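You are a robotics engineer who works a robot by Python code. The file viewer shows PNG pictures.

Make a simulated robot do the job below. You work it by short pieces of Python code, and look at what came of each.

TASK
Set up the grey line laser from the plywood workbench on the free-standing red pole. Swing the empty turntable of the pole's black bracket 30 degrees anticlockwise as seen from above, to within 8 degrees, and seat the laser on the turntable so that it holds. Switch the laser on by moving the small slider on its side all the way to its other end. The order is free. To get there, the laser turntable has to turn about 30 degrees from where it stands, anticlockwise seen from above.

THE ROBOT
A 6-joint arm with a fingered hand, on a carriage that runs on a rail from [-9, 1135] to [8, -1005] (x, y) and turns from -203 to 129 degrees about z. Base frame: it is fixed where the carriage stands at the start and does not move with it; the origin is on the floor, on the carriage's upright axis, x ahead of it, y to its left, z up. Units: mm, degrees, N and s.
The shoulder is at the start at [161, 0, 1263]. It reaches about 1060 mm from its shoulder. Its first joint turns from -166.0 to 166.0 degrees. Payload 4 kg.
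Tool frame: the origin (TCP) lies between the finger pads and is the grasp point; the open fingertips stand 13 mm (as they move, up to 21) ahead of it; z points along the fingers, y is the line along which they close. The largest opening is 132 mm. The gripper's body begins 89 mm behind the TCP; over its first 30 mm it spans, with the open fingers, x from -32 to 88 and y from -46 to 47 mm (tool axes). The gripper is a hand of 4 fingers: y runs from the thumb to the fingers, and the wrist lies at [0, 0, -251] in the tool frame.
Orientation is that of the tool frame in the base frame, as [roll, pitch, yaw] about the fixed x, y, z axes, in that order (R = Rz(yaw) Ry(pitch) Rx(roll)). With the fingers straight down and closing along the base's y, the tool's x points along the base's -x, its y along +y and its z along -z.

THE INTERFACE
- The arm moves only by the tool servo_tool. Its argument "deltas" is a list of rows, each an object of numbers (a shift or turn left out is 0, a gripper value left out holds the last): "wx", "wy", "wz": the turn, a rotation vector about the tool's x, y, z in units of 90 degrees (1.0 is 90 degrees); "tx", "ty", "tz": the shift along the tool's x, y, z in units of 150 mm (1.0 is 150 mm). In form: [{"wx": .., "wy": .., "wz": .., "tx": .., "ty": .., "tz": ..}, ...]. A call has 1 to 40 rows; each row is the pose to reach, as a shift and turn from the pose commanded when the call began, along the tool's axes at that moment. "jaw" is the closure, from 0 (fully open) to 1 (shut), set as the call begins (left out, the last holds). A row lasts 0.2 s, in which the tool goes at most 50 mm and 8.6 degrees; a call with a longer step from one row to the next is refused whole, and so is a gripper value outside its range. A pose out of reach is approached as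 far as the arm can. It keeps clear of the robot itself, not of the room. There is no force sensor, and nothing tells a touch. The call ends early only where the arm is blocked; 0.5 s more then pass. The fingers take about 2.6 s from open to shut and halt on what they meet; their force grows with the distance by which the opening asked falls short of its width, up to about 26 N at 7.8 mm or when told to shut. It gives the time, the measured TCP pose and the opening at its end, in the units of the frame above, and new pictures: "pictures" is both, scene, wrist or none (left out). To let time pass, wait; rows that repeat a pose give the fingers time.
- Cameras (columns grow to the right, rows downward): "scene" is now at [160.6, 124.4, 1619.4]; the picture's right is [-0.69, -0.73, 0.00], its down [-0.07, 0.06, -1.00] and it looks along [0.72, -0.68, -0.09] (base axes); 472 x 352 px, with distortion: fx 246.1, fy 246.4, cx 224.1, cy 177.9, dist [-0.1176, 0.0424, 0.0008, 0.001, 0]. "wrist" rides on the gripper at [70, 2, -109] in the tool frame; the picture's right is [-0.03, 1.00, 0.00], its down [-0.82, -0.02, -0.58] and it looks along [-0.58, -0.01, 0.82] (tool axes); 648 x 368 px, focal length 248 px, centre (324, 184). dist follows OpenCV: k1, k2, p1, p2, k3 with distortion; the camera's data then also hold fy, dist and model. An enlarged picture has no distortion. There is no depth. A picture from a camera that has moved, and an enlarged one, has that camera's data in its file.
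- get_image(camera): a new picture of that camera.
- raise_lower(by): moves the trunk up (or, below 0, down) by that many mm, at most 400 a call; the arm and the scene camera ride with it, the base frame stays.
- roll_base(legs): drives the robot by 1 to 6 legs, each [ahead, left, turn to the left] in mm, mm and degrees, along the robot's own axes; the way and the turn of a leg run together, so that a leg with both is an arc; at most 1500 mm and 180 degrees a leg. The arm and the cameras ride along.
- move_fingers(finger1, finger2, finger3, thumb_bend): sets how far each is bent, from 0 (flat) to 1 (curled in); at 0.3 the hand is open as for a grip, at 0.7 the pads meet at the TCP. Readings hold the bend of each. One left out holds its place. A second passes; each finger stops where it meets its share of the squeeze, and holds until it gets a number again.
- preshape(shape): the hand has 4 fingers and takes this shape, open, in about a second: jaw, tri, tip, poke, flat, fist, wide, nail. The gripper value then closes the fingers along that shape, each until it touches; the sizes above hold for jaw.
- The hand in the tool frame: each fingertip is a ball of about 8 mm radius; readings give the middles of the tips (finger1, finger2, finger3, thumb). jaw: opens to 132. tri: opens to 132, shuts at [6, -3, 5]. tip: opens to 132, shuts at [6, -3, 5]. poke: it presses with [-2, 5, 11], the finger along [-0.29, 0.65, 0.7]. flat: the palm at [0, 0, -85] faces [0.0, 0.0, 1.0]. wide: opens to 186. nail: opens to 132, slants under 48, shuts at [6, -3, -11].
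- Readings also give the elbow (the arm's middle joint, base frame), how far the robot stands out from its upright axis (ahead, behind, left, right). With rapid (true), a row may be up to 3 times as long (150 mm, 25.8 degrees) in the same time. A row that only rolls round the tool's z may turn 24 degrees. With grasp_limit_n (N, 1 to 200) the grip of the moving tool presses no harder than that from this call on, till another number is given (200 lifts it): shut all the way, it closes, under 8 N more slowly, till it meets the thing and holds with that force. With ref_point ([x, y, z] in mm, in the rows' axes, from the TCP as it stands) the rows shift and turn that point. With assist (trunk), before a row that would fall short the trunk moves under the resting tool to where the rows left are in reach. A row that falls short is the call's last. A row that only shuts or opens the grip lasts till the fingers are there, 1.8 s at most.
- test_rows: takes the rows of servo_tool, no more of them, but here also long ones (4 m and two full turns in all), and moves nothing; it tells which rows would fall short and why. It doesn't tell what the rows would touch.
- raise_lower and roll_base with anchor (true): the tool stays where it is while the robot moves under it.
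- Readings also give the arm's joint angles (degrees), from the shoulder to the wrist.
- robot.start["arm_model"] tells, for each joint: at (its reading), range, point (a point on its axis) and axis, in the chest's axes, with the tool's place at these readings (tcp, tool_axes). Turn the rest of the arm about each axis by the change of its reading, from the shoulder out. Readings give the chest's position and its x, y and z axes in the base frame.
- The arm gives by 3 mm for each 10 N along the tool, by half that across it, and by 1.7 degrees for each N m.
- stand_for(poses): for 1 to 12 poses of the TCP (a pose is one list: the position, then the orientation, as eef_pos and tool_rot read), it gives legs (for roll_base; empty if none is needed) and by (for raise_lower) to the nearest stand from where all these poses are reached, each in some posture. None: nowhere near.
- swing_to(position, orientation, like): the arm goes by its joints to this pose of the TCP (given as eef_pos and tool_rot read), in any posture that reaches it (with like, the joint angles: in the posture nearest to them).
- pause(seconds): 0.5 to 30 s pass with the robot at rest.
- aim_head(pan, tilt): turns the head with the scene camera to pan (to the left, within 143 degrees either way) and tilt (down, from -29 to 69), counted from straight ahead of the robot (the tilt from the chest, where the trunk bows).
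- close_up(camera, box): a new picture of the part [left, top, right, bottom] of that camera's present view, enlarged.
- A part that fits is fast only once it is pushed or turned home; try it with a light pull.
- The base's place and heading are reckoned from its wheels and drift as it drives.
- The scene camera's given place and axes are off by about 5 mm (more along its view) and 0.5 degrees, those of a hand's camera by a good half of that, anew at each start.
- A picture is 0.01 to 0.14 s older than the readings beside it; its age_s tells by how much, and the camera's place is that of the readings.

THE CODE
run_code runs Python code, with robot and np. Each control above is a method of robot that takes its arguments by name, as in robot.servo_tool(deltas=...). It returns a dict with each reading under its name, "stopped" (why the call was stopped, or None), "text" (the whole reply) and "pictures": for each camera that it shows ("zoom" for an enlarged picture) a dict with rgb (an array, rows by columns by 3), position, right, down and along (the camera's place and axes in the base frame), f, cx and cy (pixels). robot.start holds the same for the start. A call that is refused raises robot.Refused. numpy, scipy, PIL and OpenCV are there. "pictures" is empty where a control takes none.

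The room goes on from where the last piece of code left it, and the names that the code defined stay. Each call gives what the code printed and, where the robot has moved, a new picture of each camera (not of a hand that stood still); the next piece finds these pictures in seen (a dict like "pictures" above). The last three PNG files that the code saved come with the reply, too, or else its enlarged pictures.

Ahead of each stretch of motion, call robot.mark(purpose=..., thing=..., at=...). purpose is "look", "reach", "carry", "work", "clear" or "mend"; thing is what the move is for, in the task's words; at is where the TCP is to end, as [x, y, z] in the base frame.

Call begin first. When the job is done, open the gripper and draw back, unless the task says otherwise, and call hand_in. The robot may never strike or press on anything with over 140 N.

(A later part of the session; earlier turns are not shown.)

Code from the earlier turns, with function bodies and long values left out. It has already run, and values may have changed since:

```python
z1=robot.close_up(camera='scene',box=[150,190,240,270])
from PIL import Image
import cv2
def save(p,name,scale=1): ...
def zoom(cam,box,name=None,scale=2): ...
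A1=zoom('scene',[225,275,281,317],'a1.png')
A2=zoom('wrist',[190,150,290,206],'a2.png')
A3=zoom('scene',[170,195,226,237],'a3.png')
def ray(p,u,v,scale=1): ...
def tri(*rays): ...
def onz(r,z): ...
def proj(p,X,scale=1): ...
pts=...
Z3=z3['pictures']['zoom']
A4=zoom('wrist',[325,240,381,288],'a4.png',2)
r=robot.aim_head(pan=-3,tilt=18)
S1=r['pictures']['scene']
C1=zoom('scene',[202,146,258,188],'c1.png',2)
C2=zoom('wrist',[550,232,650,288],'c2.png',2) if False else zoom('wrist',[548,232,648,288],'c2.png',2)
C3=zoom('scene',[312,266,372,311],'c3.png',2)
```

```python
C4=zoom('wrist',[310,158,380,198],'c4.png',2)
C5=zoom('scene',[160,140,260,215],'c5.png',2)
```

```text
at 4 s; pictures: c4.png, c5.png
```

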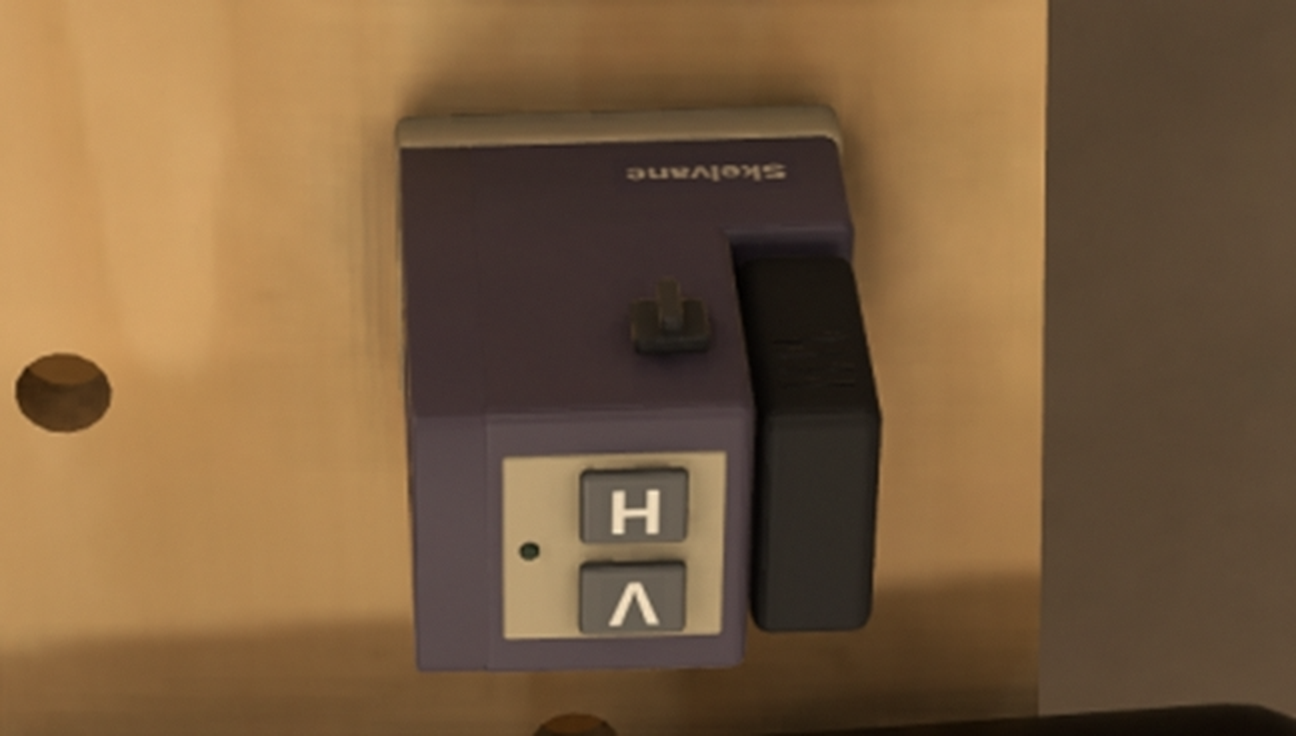

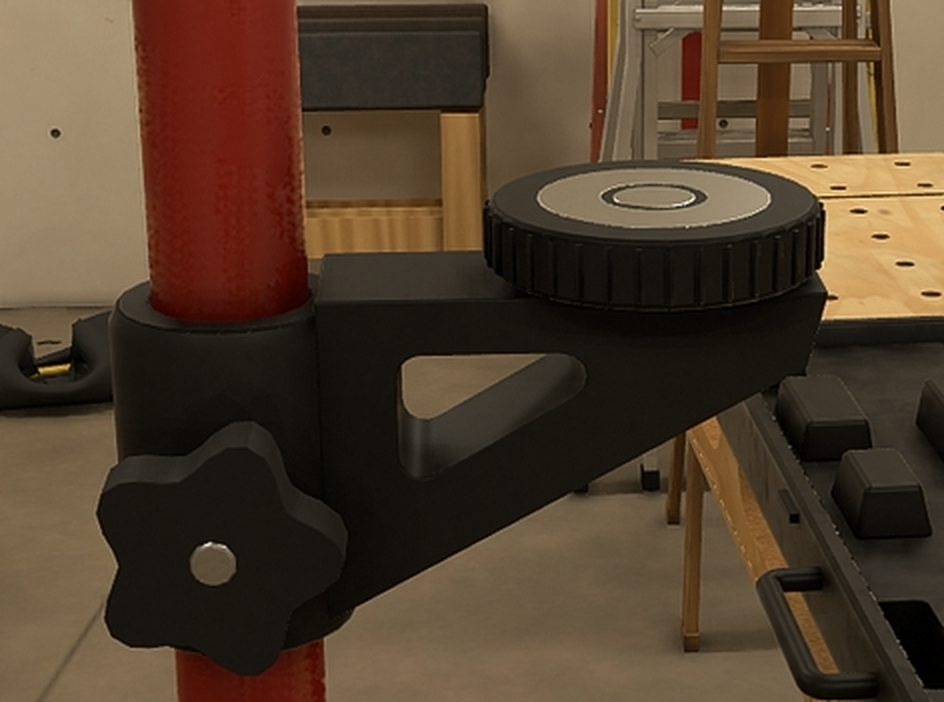

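```python
from scipy.optimize import least_squares
from scipy.spatial.transform import Rotation as Rot
OBS=[]  # (name,pic,cam,stand,u,v,scale)
def add(pic,cam,stand,scale,d):
    for n,(u,v) in d.items(): OBS.append((n,pic,cam,stand,u,v,scale))
add(A1,'s',0,2,{k:v[0] for k,v in pts.items() if k not in('slider top','base bot back near')})
add(A2,'w',0,2,{k:v[1] for k,v in pts.items() if k not in('slider top','base bot back near')})
add(A3,'s',0,2,{'tt':(492,236),'br tip near':(734,321),'br root near':(183,449),'br tip near low':(718,421)})
add(A4,'w',0,2,{'tt':(628,429),'br tip near':(320,214),'br root near':(1238,194),'br root far':(1205,393),'br tip near low':(350,105)})
add(z1['pictures']['zoom'],'s',0,1,{'knob':(190,236)});add(Z3,'w',0,1,{'knob':(426,82)})
add(C1,'s',1,2,{'tt':(460,248),'br tip near':(769,423)})
add(C2,'w',1,2,{'tt':(553,412),'br tip near':(263,228),'br tip near low':(195,137),'br tip far':(124,399)})
add(C5,'s',1,2,{'knob':(213,563),'br root near':(317,304),'br root far':(324,254)})
add(C3,'s',1,2,{'led':(561,155),'H':(507,182),'V':(453,115),'panel back near':(456,234),'panel front near':(637,224),'panel front far':(531,92),'panel back far':(360,99),'hole2':(772,394)})
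add(C4,'w',1,2,{'led':(529,550),'H':(635,511),'V':(633,603),'panel back near':(726,451),'panel front near':(503,458),'panel front far':(504,639),'panel back far':(722,634)})
def corrected(pic,cam,stand,par):
    c=par[0:6] if cam=='s' else par[6:12]
    R=np.column_stack([pic['right'],pic['down'],pic['along']])
    U,_,Vt=np.linalg.svd(R);R=U@Vt
    o=np.array(pic['position'])+R@c[:3]; R=R@Rot.from_rotvec(np.radians(c[3:])).as_matrix()
    if stand==0:
        Q=Rot.from_euler('z',par[14],degrees=True).as_matrix(); o=Q@o+np.array([par[12],par[13],0]);R=Q@R
    q=dict(pic);q.update(position=o,right=R[:,0],down=R[:,1],along=R[:,2]);return q
SIG=np.array([4,4,6,.4,.4,.4,2.5,2.5,3,.25,.25,.25,2,3,.15])
KNOWN={}
def bundle(verbose=True):
    names=sorted({o[0] for o in OBS if o[0] not in KNOWN and sum(1 for p in OBS if p[0]==o[0])>1})
    X0=[tri(*[ray(o[1],o[4],o[5],o[6]) for o in OBS if o[0]==n])[0] for n in names]
    use=[o for o in OBS if o[0] in names or o[0] in KNOWN]
    def res(x):
        par=x[:15];P=dict(zip(names,x[15:].reshape(-1,3)));P.update(KNOWN);out=list(par/SIG);cache={}
        for n,pic,cam,st,u,v,sc in use:
            if id(pic) not in cache: cache[id(pic)]=corrected(pic,cam,st,par)
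            q=cache[id(pic)];o,d=ray(q,u,v,sc);e=P[n]-o;e=e-d*(e@d)
            out+= [e@q['right']/0.5,e@q['down']/0.5,e@q['along']/0.5]
        return np.array(out)
    s=least_squares(res,np.r_[np.zeros(15),np.ravel(X0)],loss='soft_l1',f_scale=2)
    cov=np.linalg.inv(s.jac.T@s.jac);sd=np.sqrt(np.diag(cov))
    P=dict(zip(names,s.x[15:].reshape(-1,3)))
    if verbose:
        print('par',np.round(s.x[:15],2).tolist());print('sd ',np.round(sd[:15],2).tolist())
        e=np.linalg.norm(s.fun[15:].reshape(-1,3),axis=1)*0.5
        print('rms',np.sqrt(np.mean(e**2)),'worst',[(use[i][0],use[i][2],use[i][3],round(e[i],1)) for i in np.argsort(-e)[:5]])
        for i,n in enumerate(names):print(n,P[n],sd[15+3*i:18+3*i])
    return s.x[:15],P
PAR,P=bundle()
```

```text
par [6.82, -0.69, 2.96, -0.81, -0.01, 0.32, 7.72, -2.22, -1.12, -0.03, 0.25, -0.0, 1.12, -7.77, -0.0]
sd  [2.6, 2.88, 2.38, 0.18, 0.21, 0.13, 4.51, 2.31, 2.36, 0.13, 0.14, 0.14, 1.39, 3.36, 0.08]
rms 10.603580845745498 worst [('hole2', 's', 1, np.float64(79.2)), ('hole2', 'w', 0, np.float64(3.7)), ('hole2', 's', 0, np.float64(2.5)), ('V', 's', 0, np.float64(0.8)), ('H', 'w', 0, np.float64(0.5))]
H [ 761.9 -620.6 1071.4] [5.9 4.8 5.8]
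V [ 783.5 -620.4 1070.4] [6.1 4.9 5.8]
base top back near [ 741.2 -574.4  978.7] [5.8 4.6 6.7]
base top front near [ 743.8 -659.6  974.8] [5.8 5.3 6.7]
br root far [ 648.4 -184.7 1465.5] [5.2 2.9 3.4]
br root near [ 613.9 -185.6 1465.6] [4.5 2.8 3.2]
br tip near [ 614.4 -284.4 1465.4] [4.5 2.7 3.2]
br tip near low [ 614.5 -281.  1450.4] [4.5 2.7 3.3]
hole1 [ 699.3 -636.5  963.6] [5.4 5.1 6.8]
hole2 [ 701.1 -726.4  972.3] [5.9 7.2 8.1]
knob [ 576.4 -167.7 1428.1] [4.1 2.7 3.4]
led [ 772.8 -639.4 1068. ] [6.  5.  5.8]
panel back far [ 792.1 -603.8 1068.3] [6.2 4.8 5.8]
panel back near [ 751.7 -604.4 1067.9] [5.8 4.7 5.8]
panel front far [ 792.8 -643.9 1067.8] [6.2 5.1 5.8]
panel front near [ 752.5 -644.3 1067.5] [5.8 5.  5.8]
tt [ 631.2 -251.8 1481.1] [4.7 2.7 3.1]
at 4 s; pictures: none, as the robot has not moved
```

```python
OBS[:]=[o for o in OBS if not(o[0]=='hole2' and o[3]==1)]
PAR,P=bundle()
c1=corrected(C1,'s',1,PAR);c5=corrected(C5,'s',1,PAR)
zt=P['tt'][2]
for uv in [(160,262),(762,262),(250,252),(670,252)]: print(uv,onz(ray(c1,*uv,2),zt))
def onx(r,x):
    o,d=r; return o+d*(x-o[0])/d[0]
for uv in [(150,290),(309,290),(133,5),(297,5),(112,320)]: print(uv,onx(ray(c5,*uv,2),P['tt'][0]))
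for uv in [(460,335),(460,452)]: print(uv,onx(ray(c1,*uv,2),P['tt'][0]-32.5))
```

```text
par [3.77, 2.85, 2.84, -0.61, 0.22, 0.19, 0.47, 0.68, -1.9, -0.03, 0.03, -0.09, -0.35, -0.11, 0.05]
sd  [2.25, 2.83, 2.26, 0.17, 0.2, 0.12, 2.19, 2.0, 2.38, 0.13, 0.13, 0.13, 1.33, 1.9, 0.08]
rms 0.23888104896484227 worst [('V', 's', 0, np.float64(0.6)), ('V', 'w', 0, np.float64(0.5)), ('panel back far', 's', 0, np.float64(0.4)), ('base top back near', 'w', 0, np.float64(0.4)), ('H', 'w', 0, np.float64(0.4))]
H [ 773.4 -630.  1060. ] [3.9 2.9 3.9]
V [ 795.4 -629.8 1059.1] [4.  2.9 3.9]
base top back near [ 752.6 -583.5  964.6] [3.8 3.  4.4]
base top front near [ 755.3 -670.8  960.8] [3.9 3.3 4.5]
br root far [ 658.1 -182.7 1460.7] [3.6 2.5 3. ]
br root near [ 623.  -183.5 1460.5] [2.7 2.4 2.8]
br tip near [ 623.7 -284.8 1460.5] [2.8 2.1 2.8]
br tip near low [ 623.7 -281.4 1445.2] [2.8 2.1 2.8]
hole1 [ 709.8 -647.3  949.1] [3.5 3.2 4.5]
hole2 [ 717.  -749.4  948. ] [3.7 3.6 4.6]
knob [ 584.6 -165.2 1422.1] [2.5 2.3 2.9]
led [ 784.5 -649.2 1056.7] [4.  3.  3.9]
panel back far [ 804.3 -612.9 1056.9] [4.1 2.9 3.9]
panel back near [ 763.  -613.5 1056.3] [3.8 2.8 3.9]
panel front far [ 804.9 -653.8 1056.6] [4.1 3.  3.9]
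panel front near [ 763.8 -654.2 1056.1] [3.8 2.9 3.9]
tt [ 640.9 -251.4 1476.5] [2.9 2.2 2.8]
(160, 262) [ 637.3 -217.3 1476.5]
(762, 262) [ 633.  -284.5 1476.5]
(250, 252) [ 641.  -227.5 1476.5]
(670, 252) [ 638.  -274.8 1476.5]
(150, 290) [ 640.9 -148.5 1458.5]
(309, 290) [ 640.9 -180.7 1457.9]
(133, 5) [ 640.9 -149.  1516.8]
(297, 5) [ 640.9 -180.9 1516.4]
(112, 320) [ 640.9 -140.4 1452.3]
(460, 335) [ 608.4 -248.8 1475.6]
(460, 452) [ 608.4 -248.9 1462.7]
at 4 s; pictures: none, as the robot has not moved
```

```python
def Rm(rpy): return Rot.from_euler('xyz',rpy,degrees=True)
def down(yaw): return Rm([180,0,yaw])
CMD={'p':np.array(r['eef_pos'],float),'R':Rm(r['tool_rot'])}
def rows_from(poses):
    out=[]
    for p,R in poses:
        t=CMD['R'].inv().apply(np.asarray(p,float)-CMD['p'])/150; w=np.degrees((CMD['R'].inv()*R).as_rotvec())/90
        out.append(dict(tx=float(t[0]),ty=float(t[1]),tz=float(t[2]),wx=float(w[0]),wy=float(w[1]),wz=float(w[2])))
    return out
from scipy.interpolate import PchipInterpolator
def path(wps,v=40,w=7,nmin=2):
    ps=[CMD['p']]+[np.asarray(p,float) for p,_ in wps];Rs=[CMD['R']]+[R for _,R in wps]
    rv=np.array([(R*CMD['R'].inv()).as_rotvec() for R in Rs])
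    seg=[max(np.linalg.norm(ps[i+1]-ps[i])/v,np.degrees((Rs[i+1]*Rs[i].inv()).magnitude())/w,1e-3) for i in range(len(wps))]
    s=np.r_[0,np.cumsum(seg)];D=np.c_[np.array(ps),rv]
    f=PchipInterpolator(s,D) if len(wps)>1 else (lambda u:D[0]+(D[1]-D[0])*u/s[-1])
    n=max(nmin,int(np.ceil(s[-1]*1.3)))
    while True:
        t=np.arange(1,n+1)/n;a=0.22
        u=np.where(t<a,t*t/(2*a*(1-a)),np.where(t>1-a,1-(1-t)**2/(2*a*(1-a)),(t-a/2)/(1-a)))*s[-1]
        out=[(f(x)[:3],Rot.from_rotvec(f(x)[3:])*CMD['R']) for x in u]
        pp=[(CMD['p'],CMD['R'])]+out
        if all(np.linalg.norm(b[0]-a_[0])<48 and np.degrees((b[1]*a_[1].inv()).magnitude())<8.3 for a_,b in zip(pp,pp[1:])): return out
        n+=1
def show(r):
    print({k:r.get(k) for k in('clock','eef_pos','tool_rot','opening','bend','fingertips','joint angles','trunk travel left (down, up)','stopped')})
def go(poses,**kw):
    global LAST
    r=robot.servo_tool(deltas=rows_from(poses),**kw);LAST=r
    if r['stopped'] is None:
        CMD['p'],CMD['R']=np.array(poses[-1][0],float),poses[-1][1]
    else:
        print('STOPPED',r['text']);CMD['p'],CMD['R']=np.array(r['eef_pos'],float),Rm(r['tool_rot'])
    show(r);print('cmd',CMD['p'],CMD['R'].as_euler('xyz',degrees=True))
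    return r
def test(poses): print(len(poses),robot.test_rows(deltas=rows_from(poses))['text'])
pl=path([([632,-345,1545],down(247))])
test(pl)
test(pl+[([641,-251,1520],down(247)),([641,-251,1480],down(247)),([641,-251,1480],down(277)),([641,-251,1520],down(277))])
test(pl+[([641,-251,1585],down(240))])
```

```text
15 every row is in reach
fingertips at the last pose, as now bent (base frame): [[558.0, -333.0, 1540.0], [572.0, -299.0, 1540.0], [708.0, -357.0, 1540.0], [694.0, -391.0, 1540.0]]
19 every row is in reach
fingertips at the last pose, as now bent (base frame): [[571.0, -278.0, 1515.0], [567.0, -242.0, 1515.0], [714.0, -224.0, 1515.0], [718.0, -260.0, 1515.0]]
16 every row is in reach
fingertips at the last pose, as now bent (base frame): [[569.0, -230.0, 1580.0], [587.0, -198.0, 1580.0], [716.0, -272.0, 1580.0], [698.0, -304.0, 1580.0]]
at 4 s; pictures: scene, wrist
```

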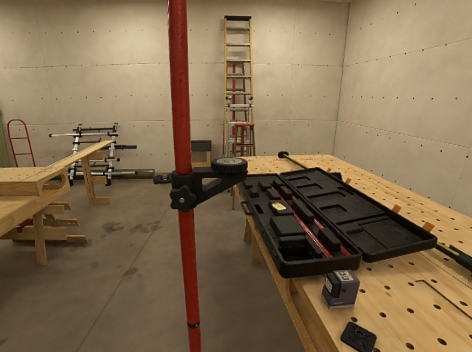

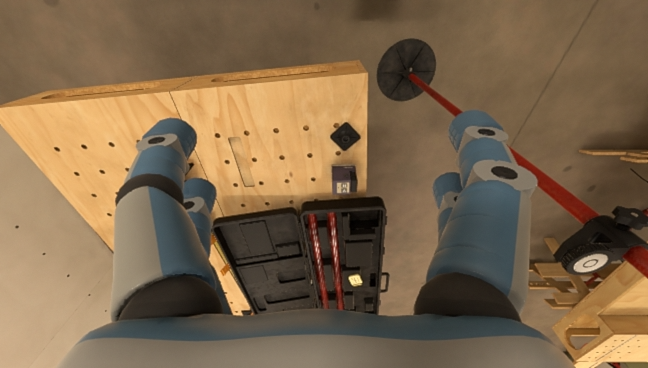

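```python
robot.mark(purpose='reach',thing="turntable of the pole's black bracket",at=[641,-251,1480])
r=go(path([([632,-335,1535],down(247))]),jaw=0.3)
```

```text
{'clock': 7.5, 'eef_pos': [632.8, -336.3, 1537.3], 'tool_rot': [-179.9, 0.0, -113.2], 'opening': 88.6, 'bend': [0.42, 0.42, 0.42, 0.43], 'fingertips': [[18.5, 54.0, 5.2], [-17.7, 53.9, 4.6], [-18.2, -53.9, 4.8], [18.2, -54.8, 5.1]], 'joint angles': [-7.5, 9.8, 0.0, 68.9, -0.1, 101.3, -149.2], 'trunk travel left (down, up)': [-577.0, 51.0], 'stopped': None}
cmd [ 632. -335. 1535.] [ 180.    0. -113.]
at 8 s; pictures: scene, wrist
```

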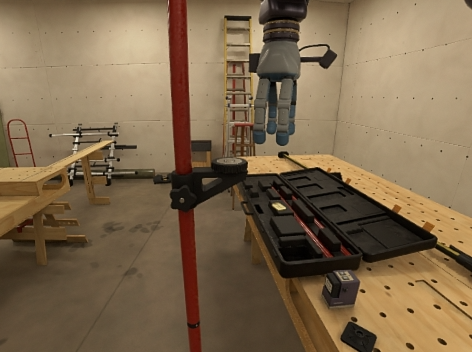

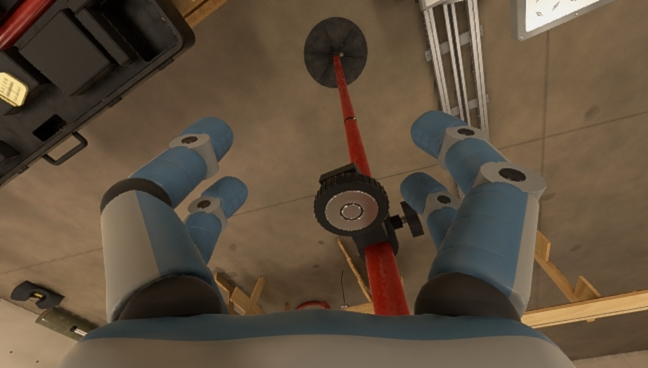

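```python
D1=zoom('scene',[160,0,360,150],'d1.png',2)
D2=zoom('wrist',[280,160,424,242],'d2.png',2)
r=robot.aim_head(pan=-3,tilt=-4)
D3=zoom('scene',[130,20,380,210],'d3.png',2)
show(r)
```

```text
{'clock': 8.8, 'eef_pos': [632.7, -336.6, 1537.3], 'tool_rot': [-179.8, 0.1, -113.3], 'opening': 88.6, 'bend': [0.42, 0.42, 0.42, 0.43], 'fingertips': [[18.5, 54.0, 5.2], [-17.7, 53.9, 4.6], [-18.2, -53.9, 4.8], [18.2, -54.8, 5.1]], 'joint angles': [-7.5, 9.7, 0.0, 68.9, -0.1, 101.2, -149.2], 'trunk travel left (down, up)': [-577.0, 51.0], 'stopped': None}
at 9 s; pictures: scene, wrist, d1.png, d2.png, d3.png
```

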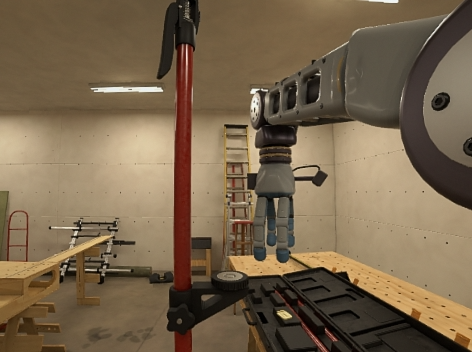

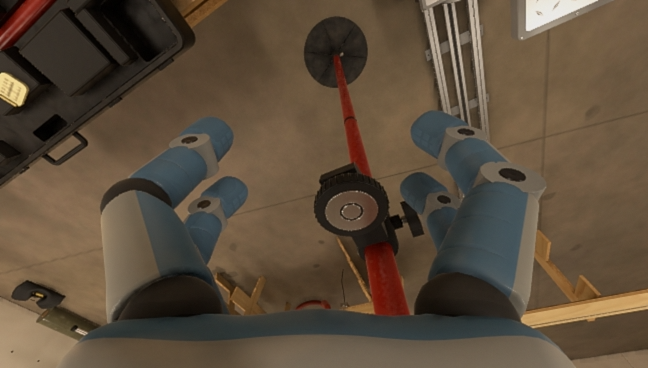

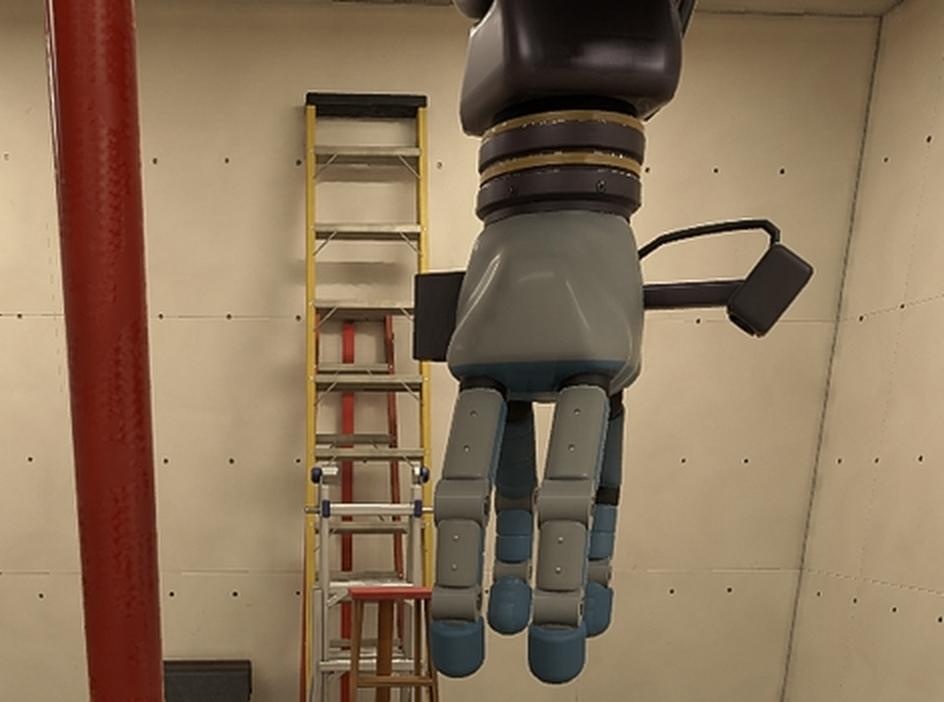

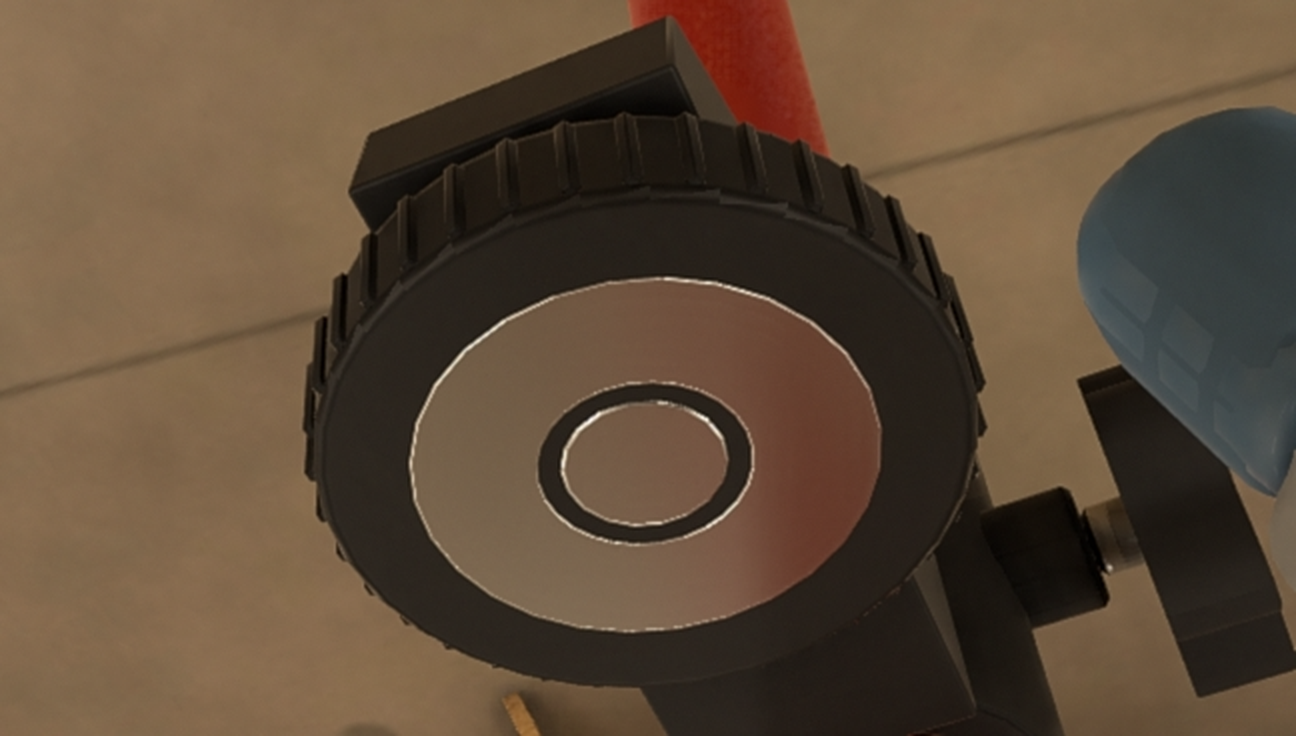

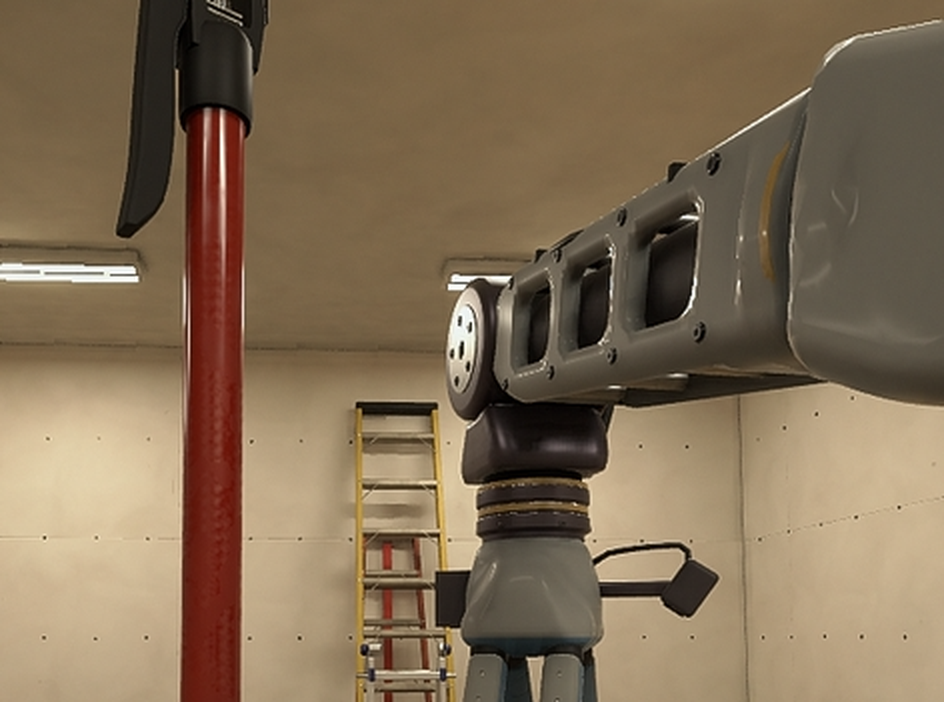

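```python
def toolpt(r,x): return np.array(r['eef_pos'])+Rm(r['tool_rot']).apply(x)
add(D2,'w',1,2,{'tt':(645,463),'br tip near':(673,63),'br tip far':(349,191),'br tip near low':(669,15),'br root near':(976,708)})
for n,i,uv in(('f1a',0,(557,661)),('f2a',1,(459,656)),('f3a',2,(509,616))):
    KNOWN[n]=toolpt(LAST,LAST['fingertips'][i]);print(n,proj(corrected(D1,'s',1,PAR),KNOWN[n],2),uv)
    add(D1,'s',1,2,{n:uv})
PAR,P=bundle()
d1=corrected(D1,'s',1,PAR);d3=corrected(D3,'s',1,PAR);d2=corrected(D2,'w',1,PAR)
def totool(r,X): return Rm(r['tool_rot']).inv().apply(np.asarray(X)-np.array(r['eef_pos']))
for uv in[(414,274),(414,358)]:
    for x in (630,650,670): print('block',x,totool(LAST,onx(ray(d1,*uv,2),x)))
print('wrist',onx(ray(d3,446,350,2),632),'pole',onx(ray(d3,244,350,2),641),onx(ray(d3,184,350,2),641),'collar',onx(ray(d3,254,130,2),641))
print('tt in wrist view',onz(ray(d2,645,463,2),P['tt'][2]))
```

```text
f1a [559.6 644. ] (557, 661)
f2a [463.  637.3] (459, 656)
f3a [509.6 604.3] (509, 616)
par [5.7, -3.96, 2.87, -0.68, 0.08, 0.17, 1.3, 2.84, -4.85, -0.23, -0.05, 0.16, 1.95, -0.1, 0.03]
sd  [1.39, 1.39, 1.77, 0.14, 0.16, 0.07, 1.42, 0.68, 1.12, 0.1, 0.1, 0.08, 0.89, 1.35, 0.08]
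rms 0.3112547225538974 worst [('f2a', 's', 1, np.float64(1.0)), ('base top back near', 'w', 0, np.float64(0.7)), ('V', 's', 0, np.float64(0.7)), ('base top back near', 's', 0, np.float64(0.7)), ('f3a', 's', 1, np.float64(0.6))]
H [ 776.  -630.4 1065.4] [2.4 2.1 1.7]
V [ 798.2 -630.3 1064.4] [2.5 2.1 1.7]
base top back near [ 755.4 -583.8  970. ] [2.5 2.2 2.4]
base top front near [ 757.8 -670.9  966.4] [2.5 2.5 2.4]
br root far [ 661.4 -183.4 1466.1] [2.4 0.8 1.1]
br root near [ 625.4 -184.4 1466.3] [1.5 0.7 0.8]
br tip far [ 661.5 -284.7 1465.6] [1.8 1.2 1.3]
br tip near [ 626.  -285.6 1466.3] [1.5 0.6 0.7]
br tip near low [ 626.2 -282.  1451. ] [1.5 0.6 0.8]
hole1 [ 712.  -646.9  955.3] [2.3 2.4 2.4]
hole2 [ 718.9 -748.6  954.2] [2.4 2.9 2.5]
knob [ 587.  -166.1 1428.1] [1.6 0.7 1.1]
led [ 787.2 -649.6 1062. ] [2.4 2.1 1.7]
panel back far [ 807.1 -613.4 1062.1] [2.5 2.  1.8]
panel back near [ 765.7 -613.9 1061.8] [2.3 2.  1.7]
panel front far [ 807.7 -654.3 1061.7] [2.5 2.2 1.8]
panel front near [ 766.4 -654.5 1061.5] [2.3 2.1 1.7]
tt [ 643.4 -252.2 1482.3] [1.6 0.6 0.7]
block 630 [ -48.2   23.5 -131.2]
block 650 [ -53.3    3.9 -134.3]
block 670 [ -58.5  -15.6 -137.3]
block 630 [ -47.3   23.2 -102.3]
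block 650 [ -52.5    3.6 -104.1]
block 670 [ -57.6  -16.  -105.8]
wrist [ 632.  -290.7 1791.4] pole [ 641.  -182.  1792.9] [ 641.  -149.8 1792.4] collar [ 641.  -186.9 1916.1]
tt in wrist view [ 643.6 -252.2 1482.3]
at 9 s; pictures: none, as the robot has not moved
```

```python
def overlay(pic,cam,name,balls=(),lines=(),scale=2,par=None,bright=1.0):
    q=corrected(pic,cam,1,PAR if par is None else par)
    im=np.clip(np.array(Image.fromarray(pic['rgb'].astype(np.uint8)).resize((int(pic['rgb'].shape[1]*scale),int(pic['rgb'].shape[0]*scale)),Image.LANCZOS)).astype(float)/255,0,1)
    im=np.ascontiguousarray((im**(1/bright)*255).astype(np.uint8))
    for X,rad in balls:
        d=X-q['position'];L=np.linalg.norm(d);d=d/L;a=np.cross(d,q['down']);a/=np.linalg.norm(a);b=np.cross(d,a)
        rr=rad*np.sqrt(1-rad**2/L**2);c=X-d*rad**2/L
        pp=np.array([proj(q,c+rr*(np.cos(t)*a+np.sin(t)*b),scale) for t in np.linspace(0,2*np.pi,40)])
        cv2.polylines(im,[np.round(pp*16).astype(np.int32)],True,(0,255,0),1,cv2.LINE_AA,4)
    for L in lines:
        pp=np.array([proj(q,X,scale) for X in L]);cv2.polylines(im,[np.round(pp*16).astype(np.int32)],False,(255,255,0),1,cv2.LINE_AA,4)
    Image.fromarray(im).save(name)
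E1=zoom('wrist',[160,90,500,283])
tips=[(toolpt(LAST,t),8) for t in LAST['fingertips']]
overlay(E1,'w','e1.png',tips)
overlay(E1,'w','e1b.png',tips,par=np.zeros(15))
E2=zoom('scene',[230,215,310,275]);overlay(E2,'s','e2.png',tips)
```

```text
at 9 s; pictures: e1.png, e1b.png, e2.png
```

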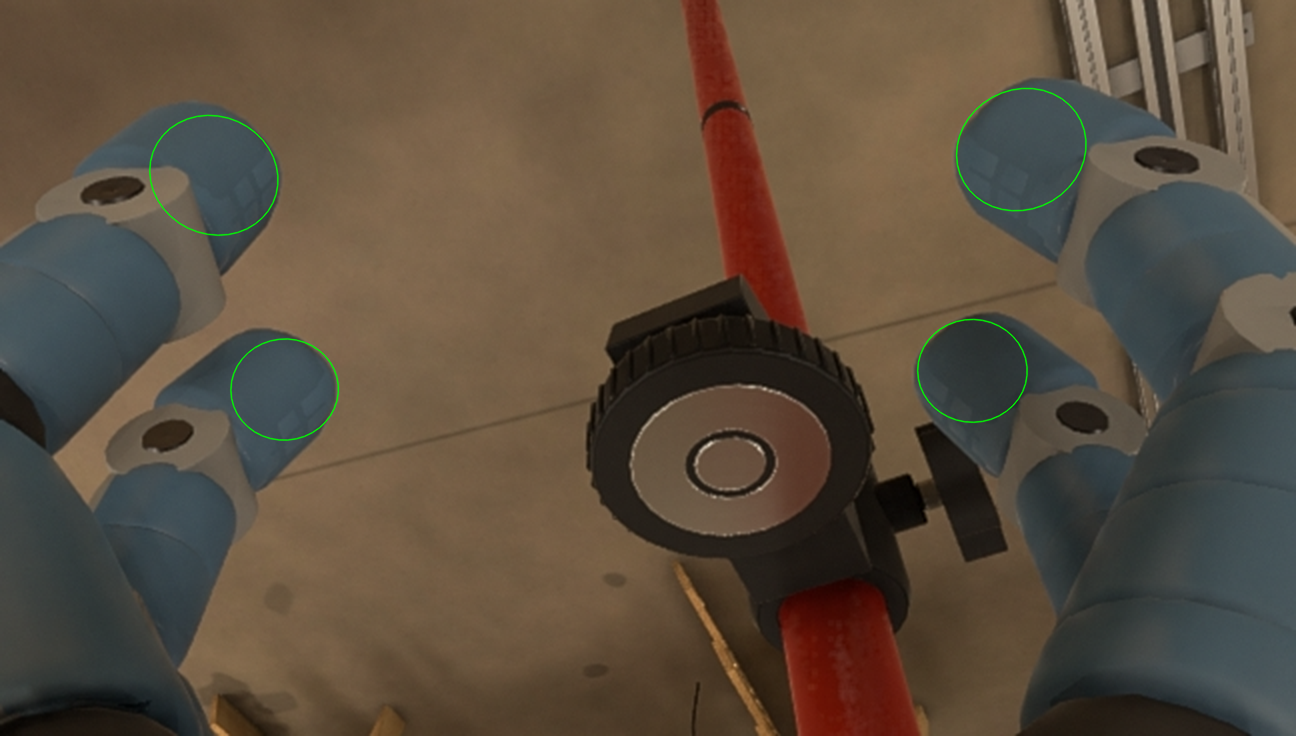

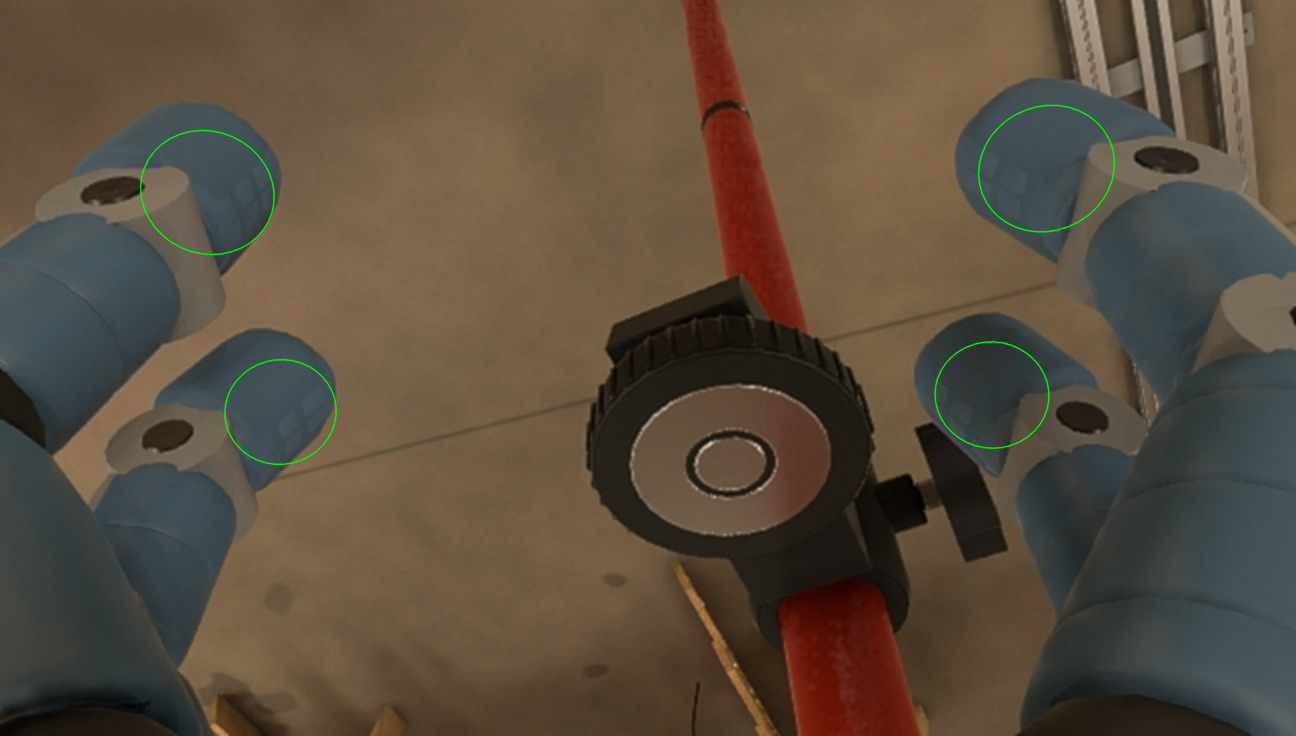

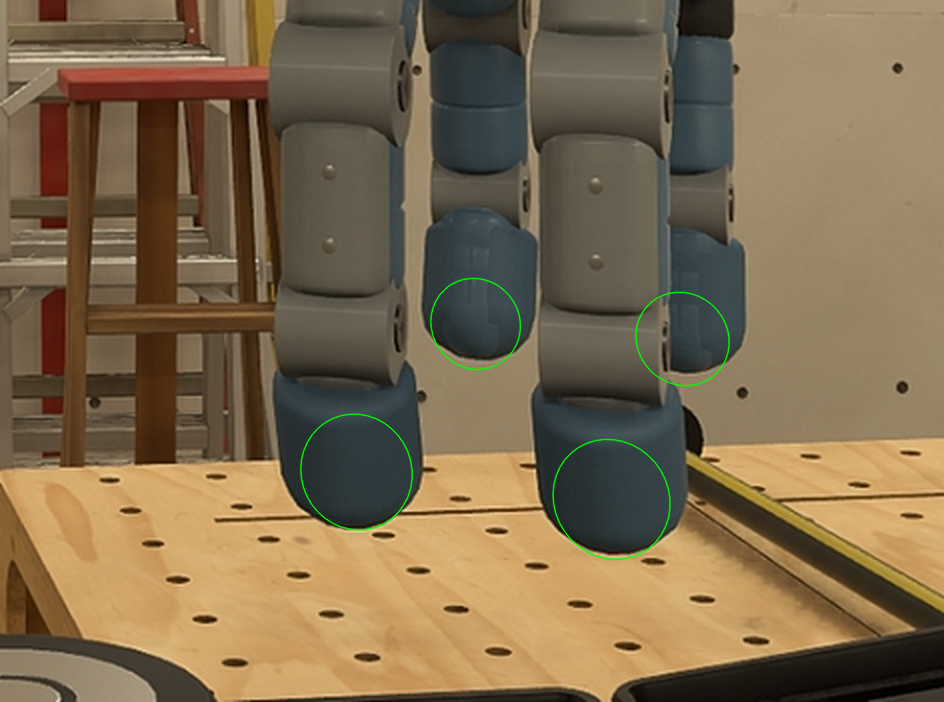

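```python
TT=P['tt'].copy()
OFF=np.array([0.8,-1.3,2.2])
tgt=np.array([TT[0],TT[1],1479.8])-OFF
r=go(path([(tgt+[-1,-6,32],down(247)),(tgt,down(247))],v=20),pictures='both')
F1=zoom('wrist',[200,90,460,238],'f1.png',2)
F2=zoom('scene',[190,245,270,305],'f2.png',2)
```

```text
{'clock': 10.9, 'eef_pos': [642.9, -251.0, 1478.9], 'tool_rot': [-179.9, 0.1, -113.3], 'opening': 88.6, 'bend': [0.42, 0.42, 0.42, 0.43], 'fingertips': [[18.5, 54.0, 5.2], [-17.7, 53.9, 4.6], [-18.2, -53.9, 4.8], [18.2, -54.8, 5.1]], 'joint angles': [-17.0, 11.9, 0.0, 75.1, -0.1, 92.9, -139.7], 'trunk travel left (down, up)': [-577.0, 51.0], 'stopped': None}
cmd [ 642.6 -250.9 1477.6] [ 180.    0. -113.]
at 11 s; pictures: scene, wrist, f1.png, f2.png
```

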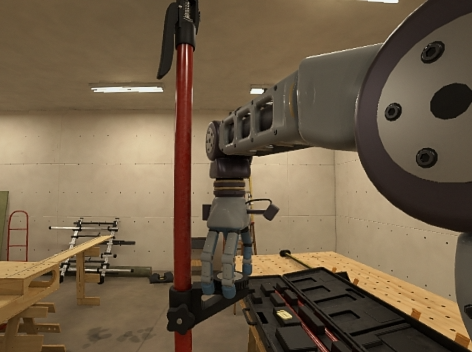

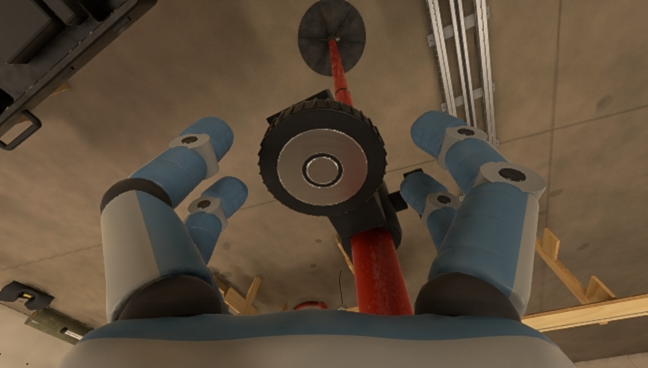

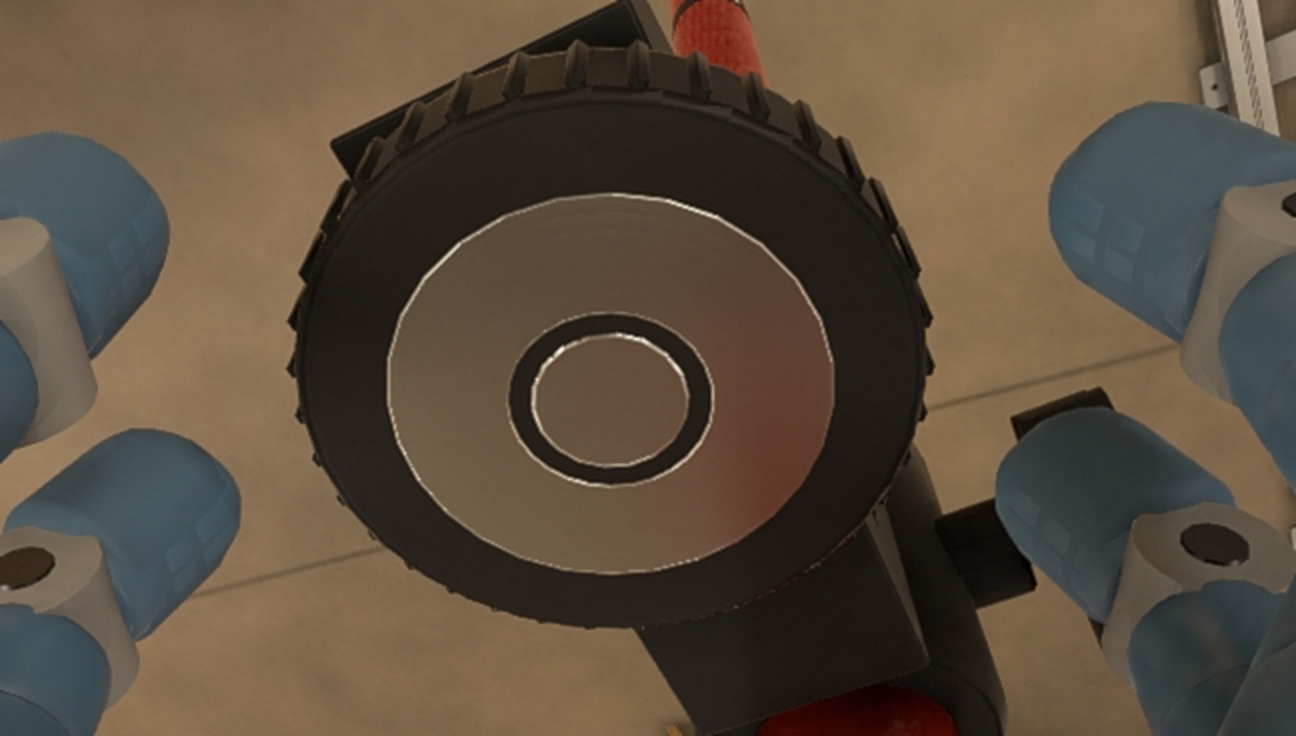

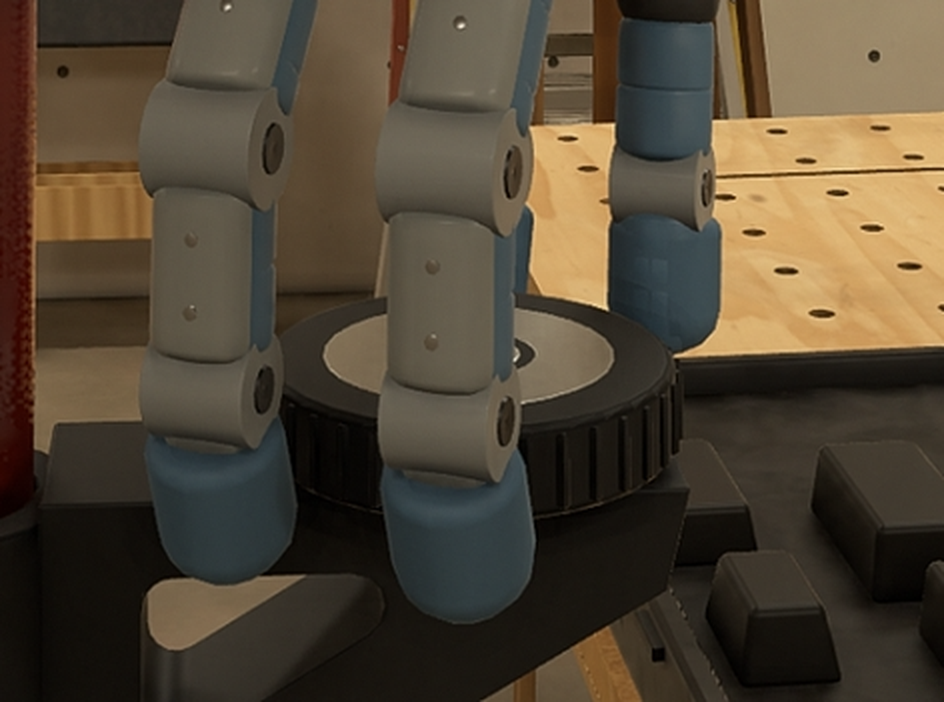

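```python
def ring_fit(pic,cam,par=None,c0=None,r0=23.9):
    # fit the outer edge of the steel ring; returns centre (x,y,z) with the radius fixed
    q=corrected(pic,cam,1,PAR if par is None else par);g=pic['rgb'].astype(float).mean(2)
    from scipy.ndimage import map_coordinates
    c=np.array(TT if c0 is None else c0,float);E=[]
    for t in np.radians(np.arange(0,360,6)):
        rs=np.arange(r0-5,r0+5,0.1);uv=np.array([proj(q,c+[a*np.cos(t),a*np.sin(t),0]) for a in rs])
        pr=map_coordinates(g,[uv[:,1],uv[:,0]],order=1);d=np.diff(pr);k=np.argmin(d);E.append((uv[k]+uv[k+1])/2)
    R_=[ray(q,*e) for e in E]
    def res(x,rad): return np.array([np.linalg.norm(onz(a,x[2])[:2]-x[:2])-rad for a in R_])
    s=least_squares(lambda x:res([x[0],x[1],c[2]],x[2]),[c[0],c[1],r0],loss='soft_l1',f_scale=0.2)
    s2=least_squares(lambda x:res(x,r0),c,loss='soft_l1',f_scale=0.2)
    return s.x,s2.x,np.median(np.abs(s.fun))
print(np.round(ring_fit(D2,'w')[0],2),np.round(ring_fit(F1,'w')[0],2),np.round(ring_fit(C1,'s')[0],2))
x=ring_fit(F1,'w')[0];print('disc centre in tool',totool(LAST,[x[0],x[1],TT[2]]))
def unroll(pic,cam,c,a0,a1,rad=33.6,z0=1,z1=-16,k=12):
    from scipy.ndimage import map_coordinates
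    q=corrected(pic,cam,1,PAR);A=np.radians(np.arange(a0,a1,1/k));Z=np.linspace(z0,z1,110)
    X=np.stack([c[0]+rad*np.cos(A)[None]+0*Z[:,None],c[1]+rad*np.sin(A)[None]+0*Z[:,None],c[2]+Z[:,None]+0*A[None]],-1)-q['position']
    u=q['cx']+q['f']*(X@q['right'])/(X@q['along']);v=q['cy']+q['f']*(X@q['down'])/(X@q['along'])
    im=map_coordinates(pic['rgb'].astype(float).mean(2),[v,u],order=3)
    im=np.clip((im-np.percentile(im,1))/(np.percentile(im,85)*1.6-np.percentile(im,1)),0,1)*255
    im=cv2.cvtColor(im.astype(np.uint8),cv2.COLOR_GRAY2RGB)
    for a in range(int(np.ceil(a0/10))*10,int(a1),10):
        xx=int((a-a0)*k);cv2.line(im,(xx,0),(xx,14),(255,0,0),1);cv2.putText(im,str(a),(xx+2,12),0,0.4,(255,255,0),1)
    return im
cF=np.array([x[0],x[1],TT[2]]);xd=ring_fit(D2,'w')[0];cD=np.array([xd[0],xd[1],TT[2]])
U0=[unroll(F1,'w',cF,200,300),unroll(D2,'w',cD,200,300),unroll(C1,'s',TT,130,230)]
Image.fromarray(np.vstack(U0)).save('u.png')
```

```text
[ 643.7 -252.    23.8] [ 642.5 -250.2   23.8] [ 643.  -252.1   23.7]
disc centre in tool [-0.5  0.7 -3.4]
at 11 s; pictures: u.png
```

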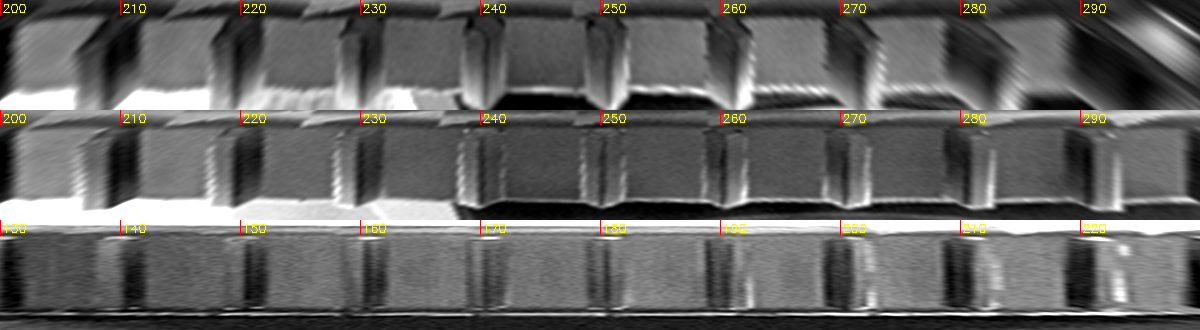

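```python
robot.mark(purpose='work',thing="turntable of the pole's black bracket",at=[643,-252,1479])
p=CMD['p']+[0.5,-0.6,0.6]
r=go([(p,CMD['R'])]*2,jaw=0.7,grasp_limit_n=18)
G1=zoom('wrist',[200,90,460,238],'g1.png',2)
G2=zoom('scene',[190,245,270,305],'g2.png',2)
```

```text
{'clock': 11.8, 'eef_pos': [643.4, -252.0, 1477.0], 'tool_rot': [-179.9, 0.1, -113.3], 'opening': 60.2, 'bend': [0.53, 0.53, 0.53, 0.51], 'fingertips': [[18.4, 35.8, 5.6], [-18.3, 36.9, 4.5], [-18.2, -36.6, 5.4], [17.3, -39.8, 5.4]], 'joint angles': [-16.9, 12.0, 0.0, 75.0, -0.1, 92.9, -139.8], 'trunk travel left (down, up)': [-577.0, 51.0], 'stopped': None}
cmd [ 643.1 -251.5 1478.2] [ 180.    0. -113.]
at 12 s; pictures: scene, wrist, g1.png, g2.png
```

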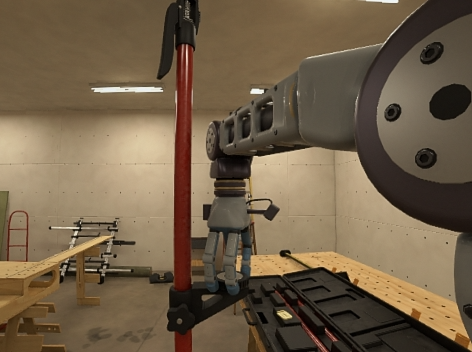

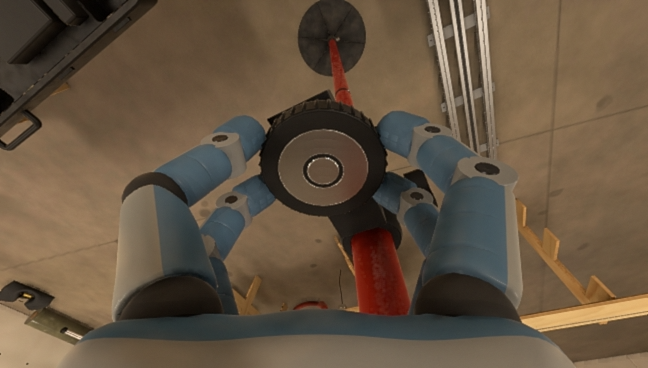

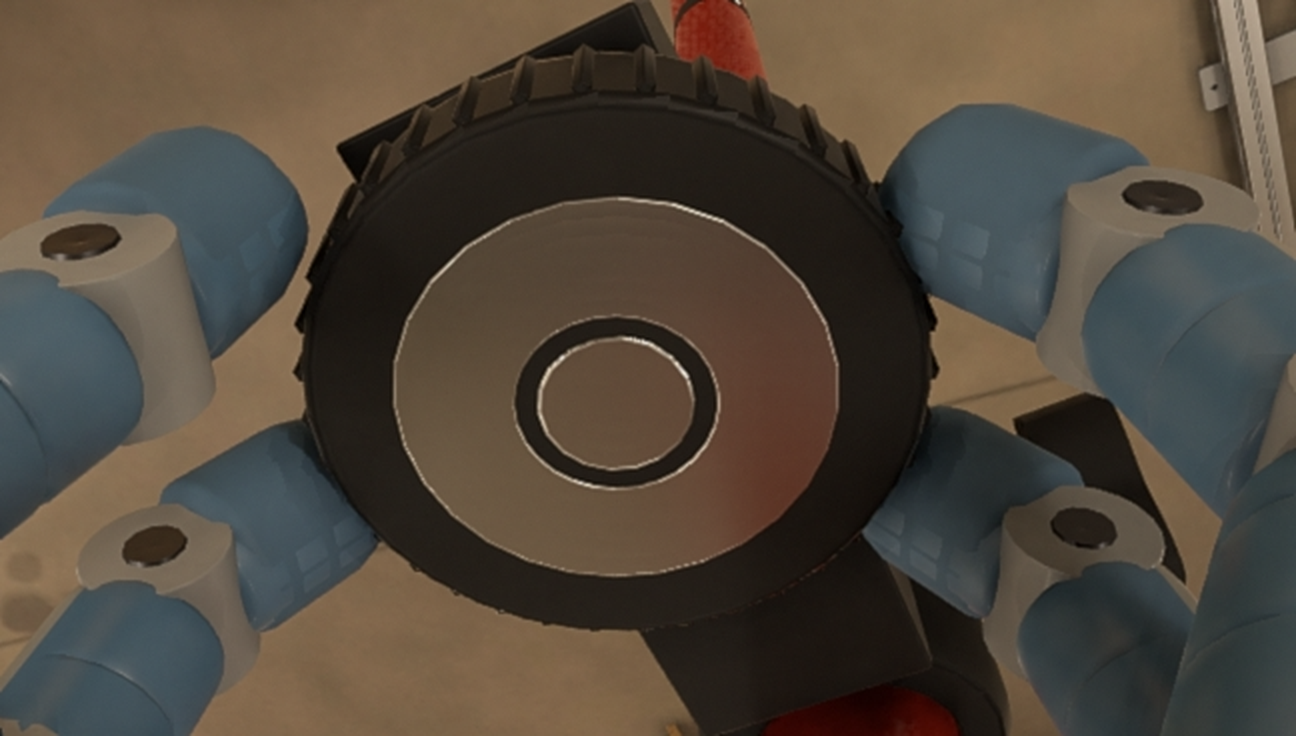

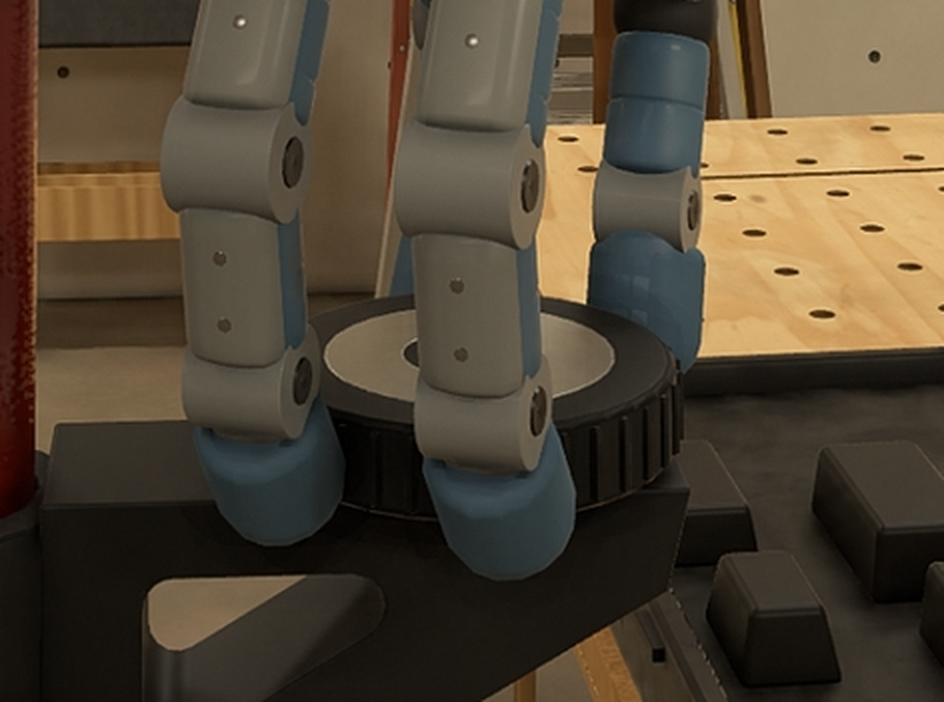

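```python
r=robot.get_image(camera='wrist');print(r['text'])
G1=zoom('wrist',[200,90,460,238],'g1.png',2)
```

```text
taken
at 12 s; pictures: g1.png
```

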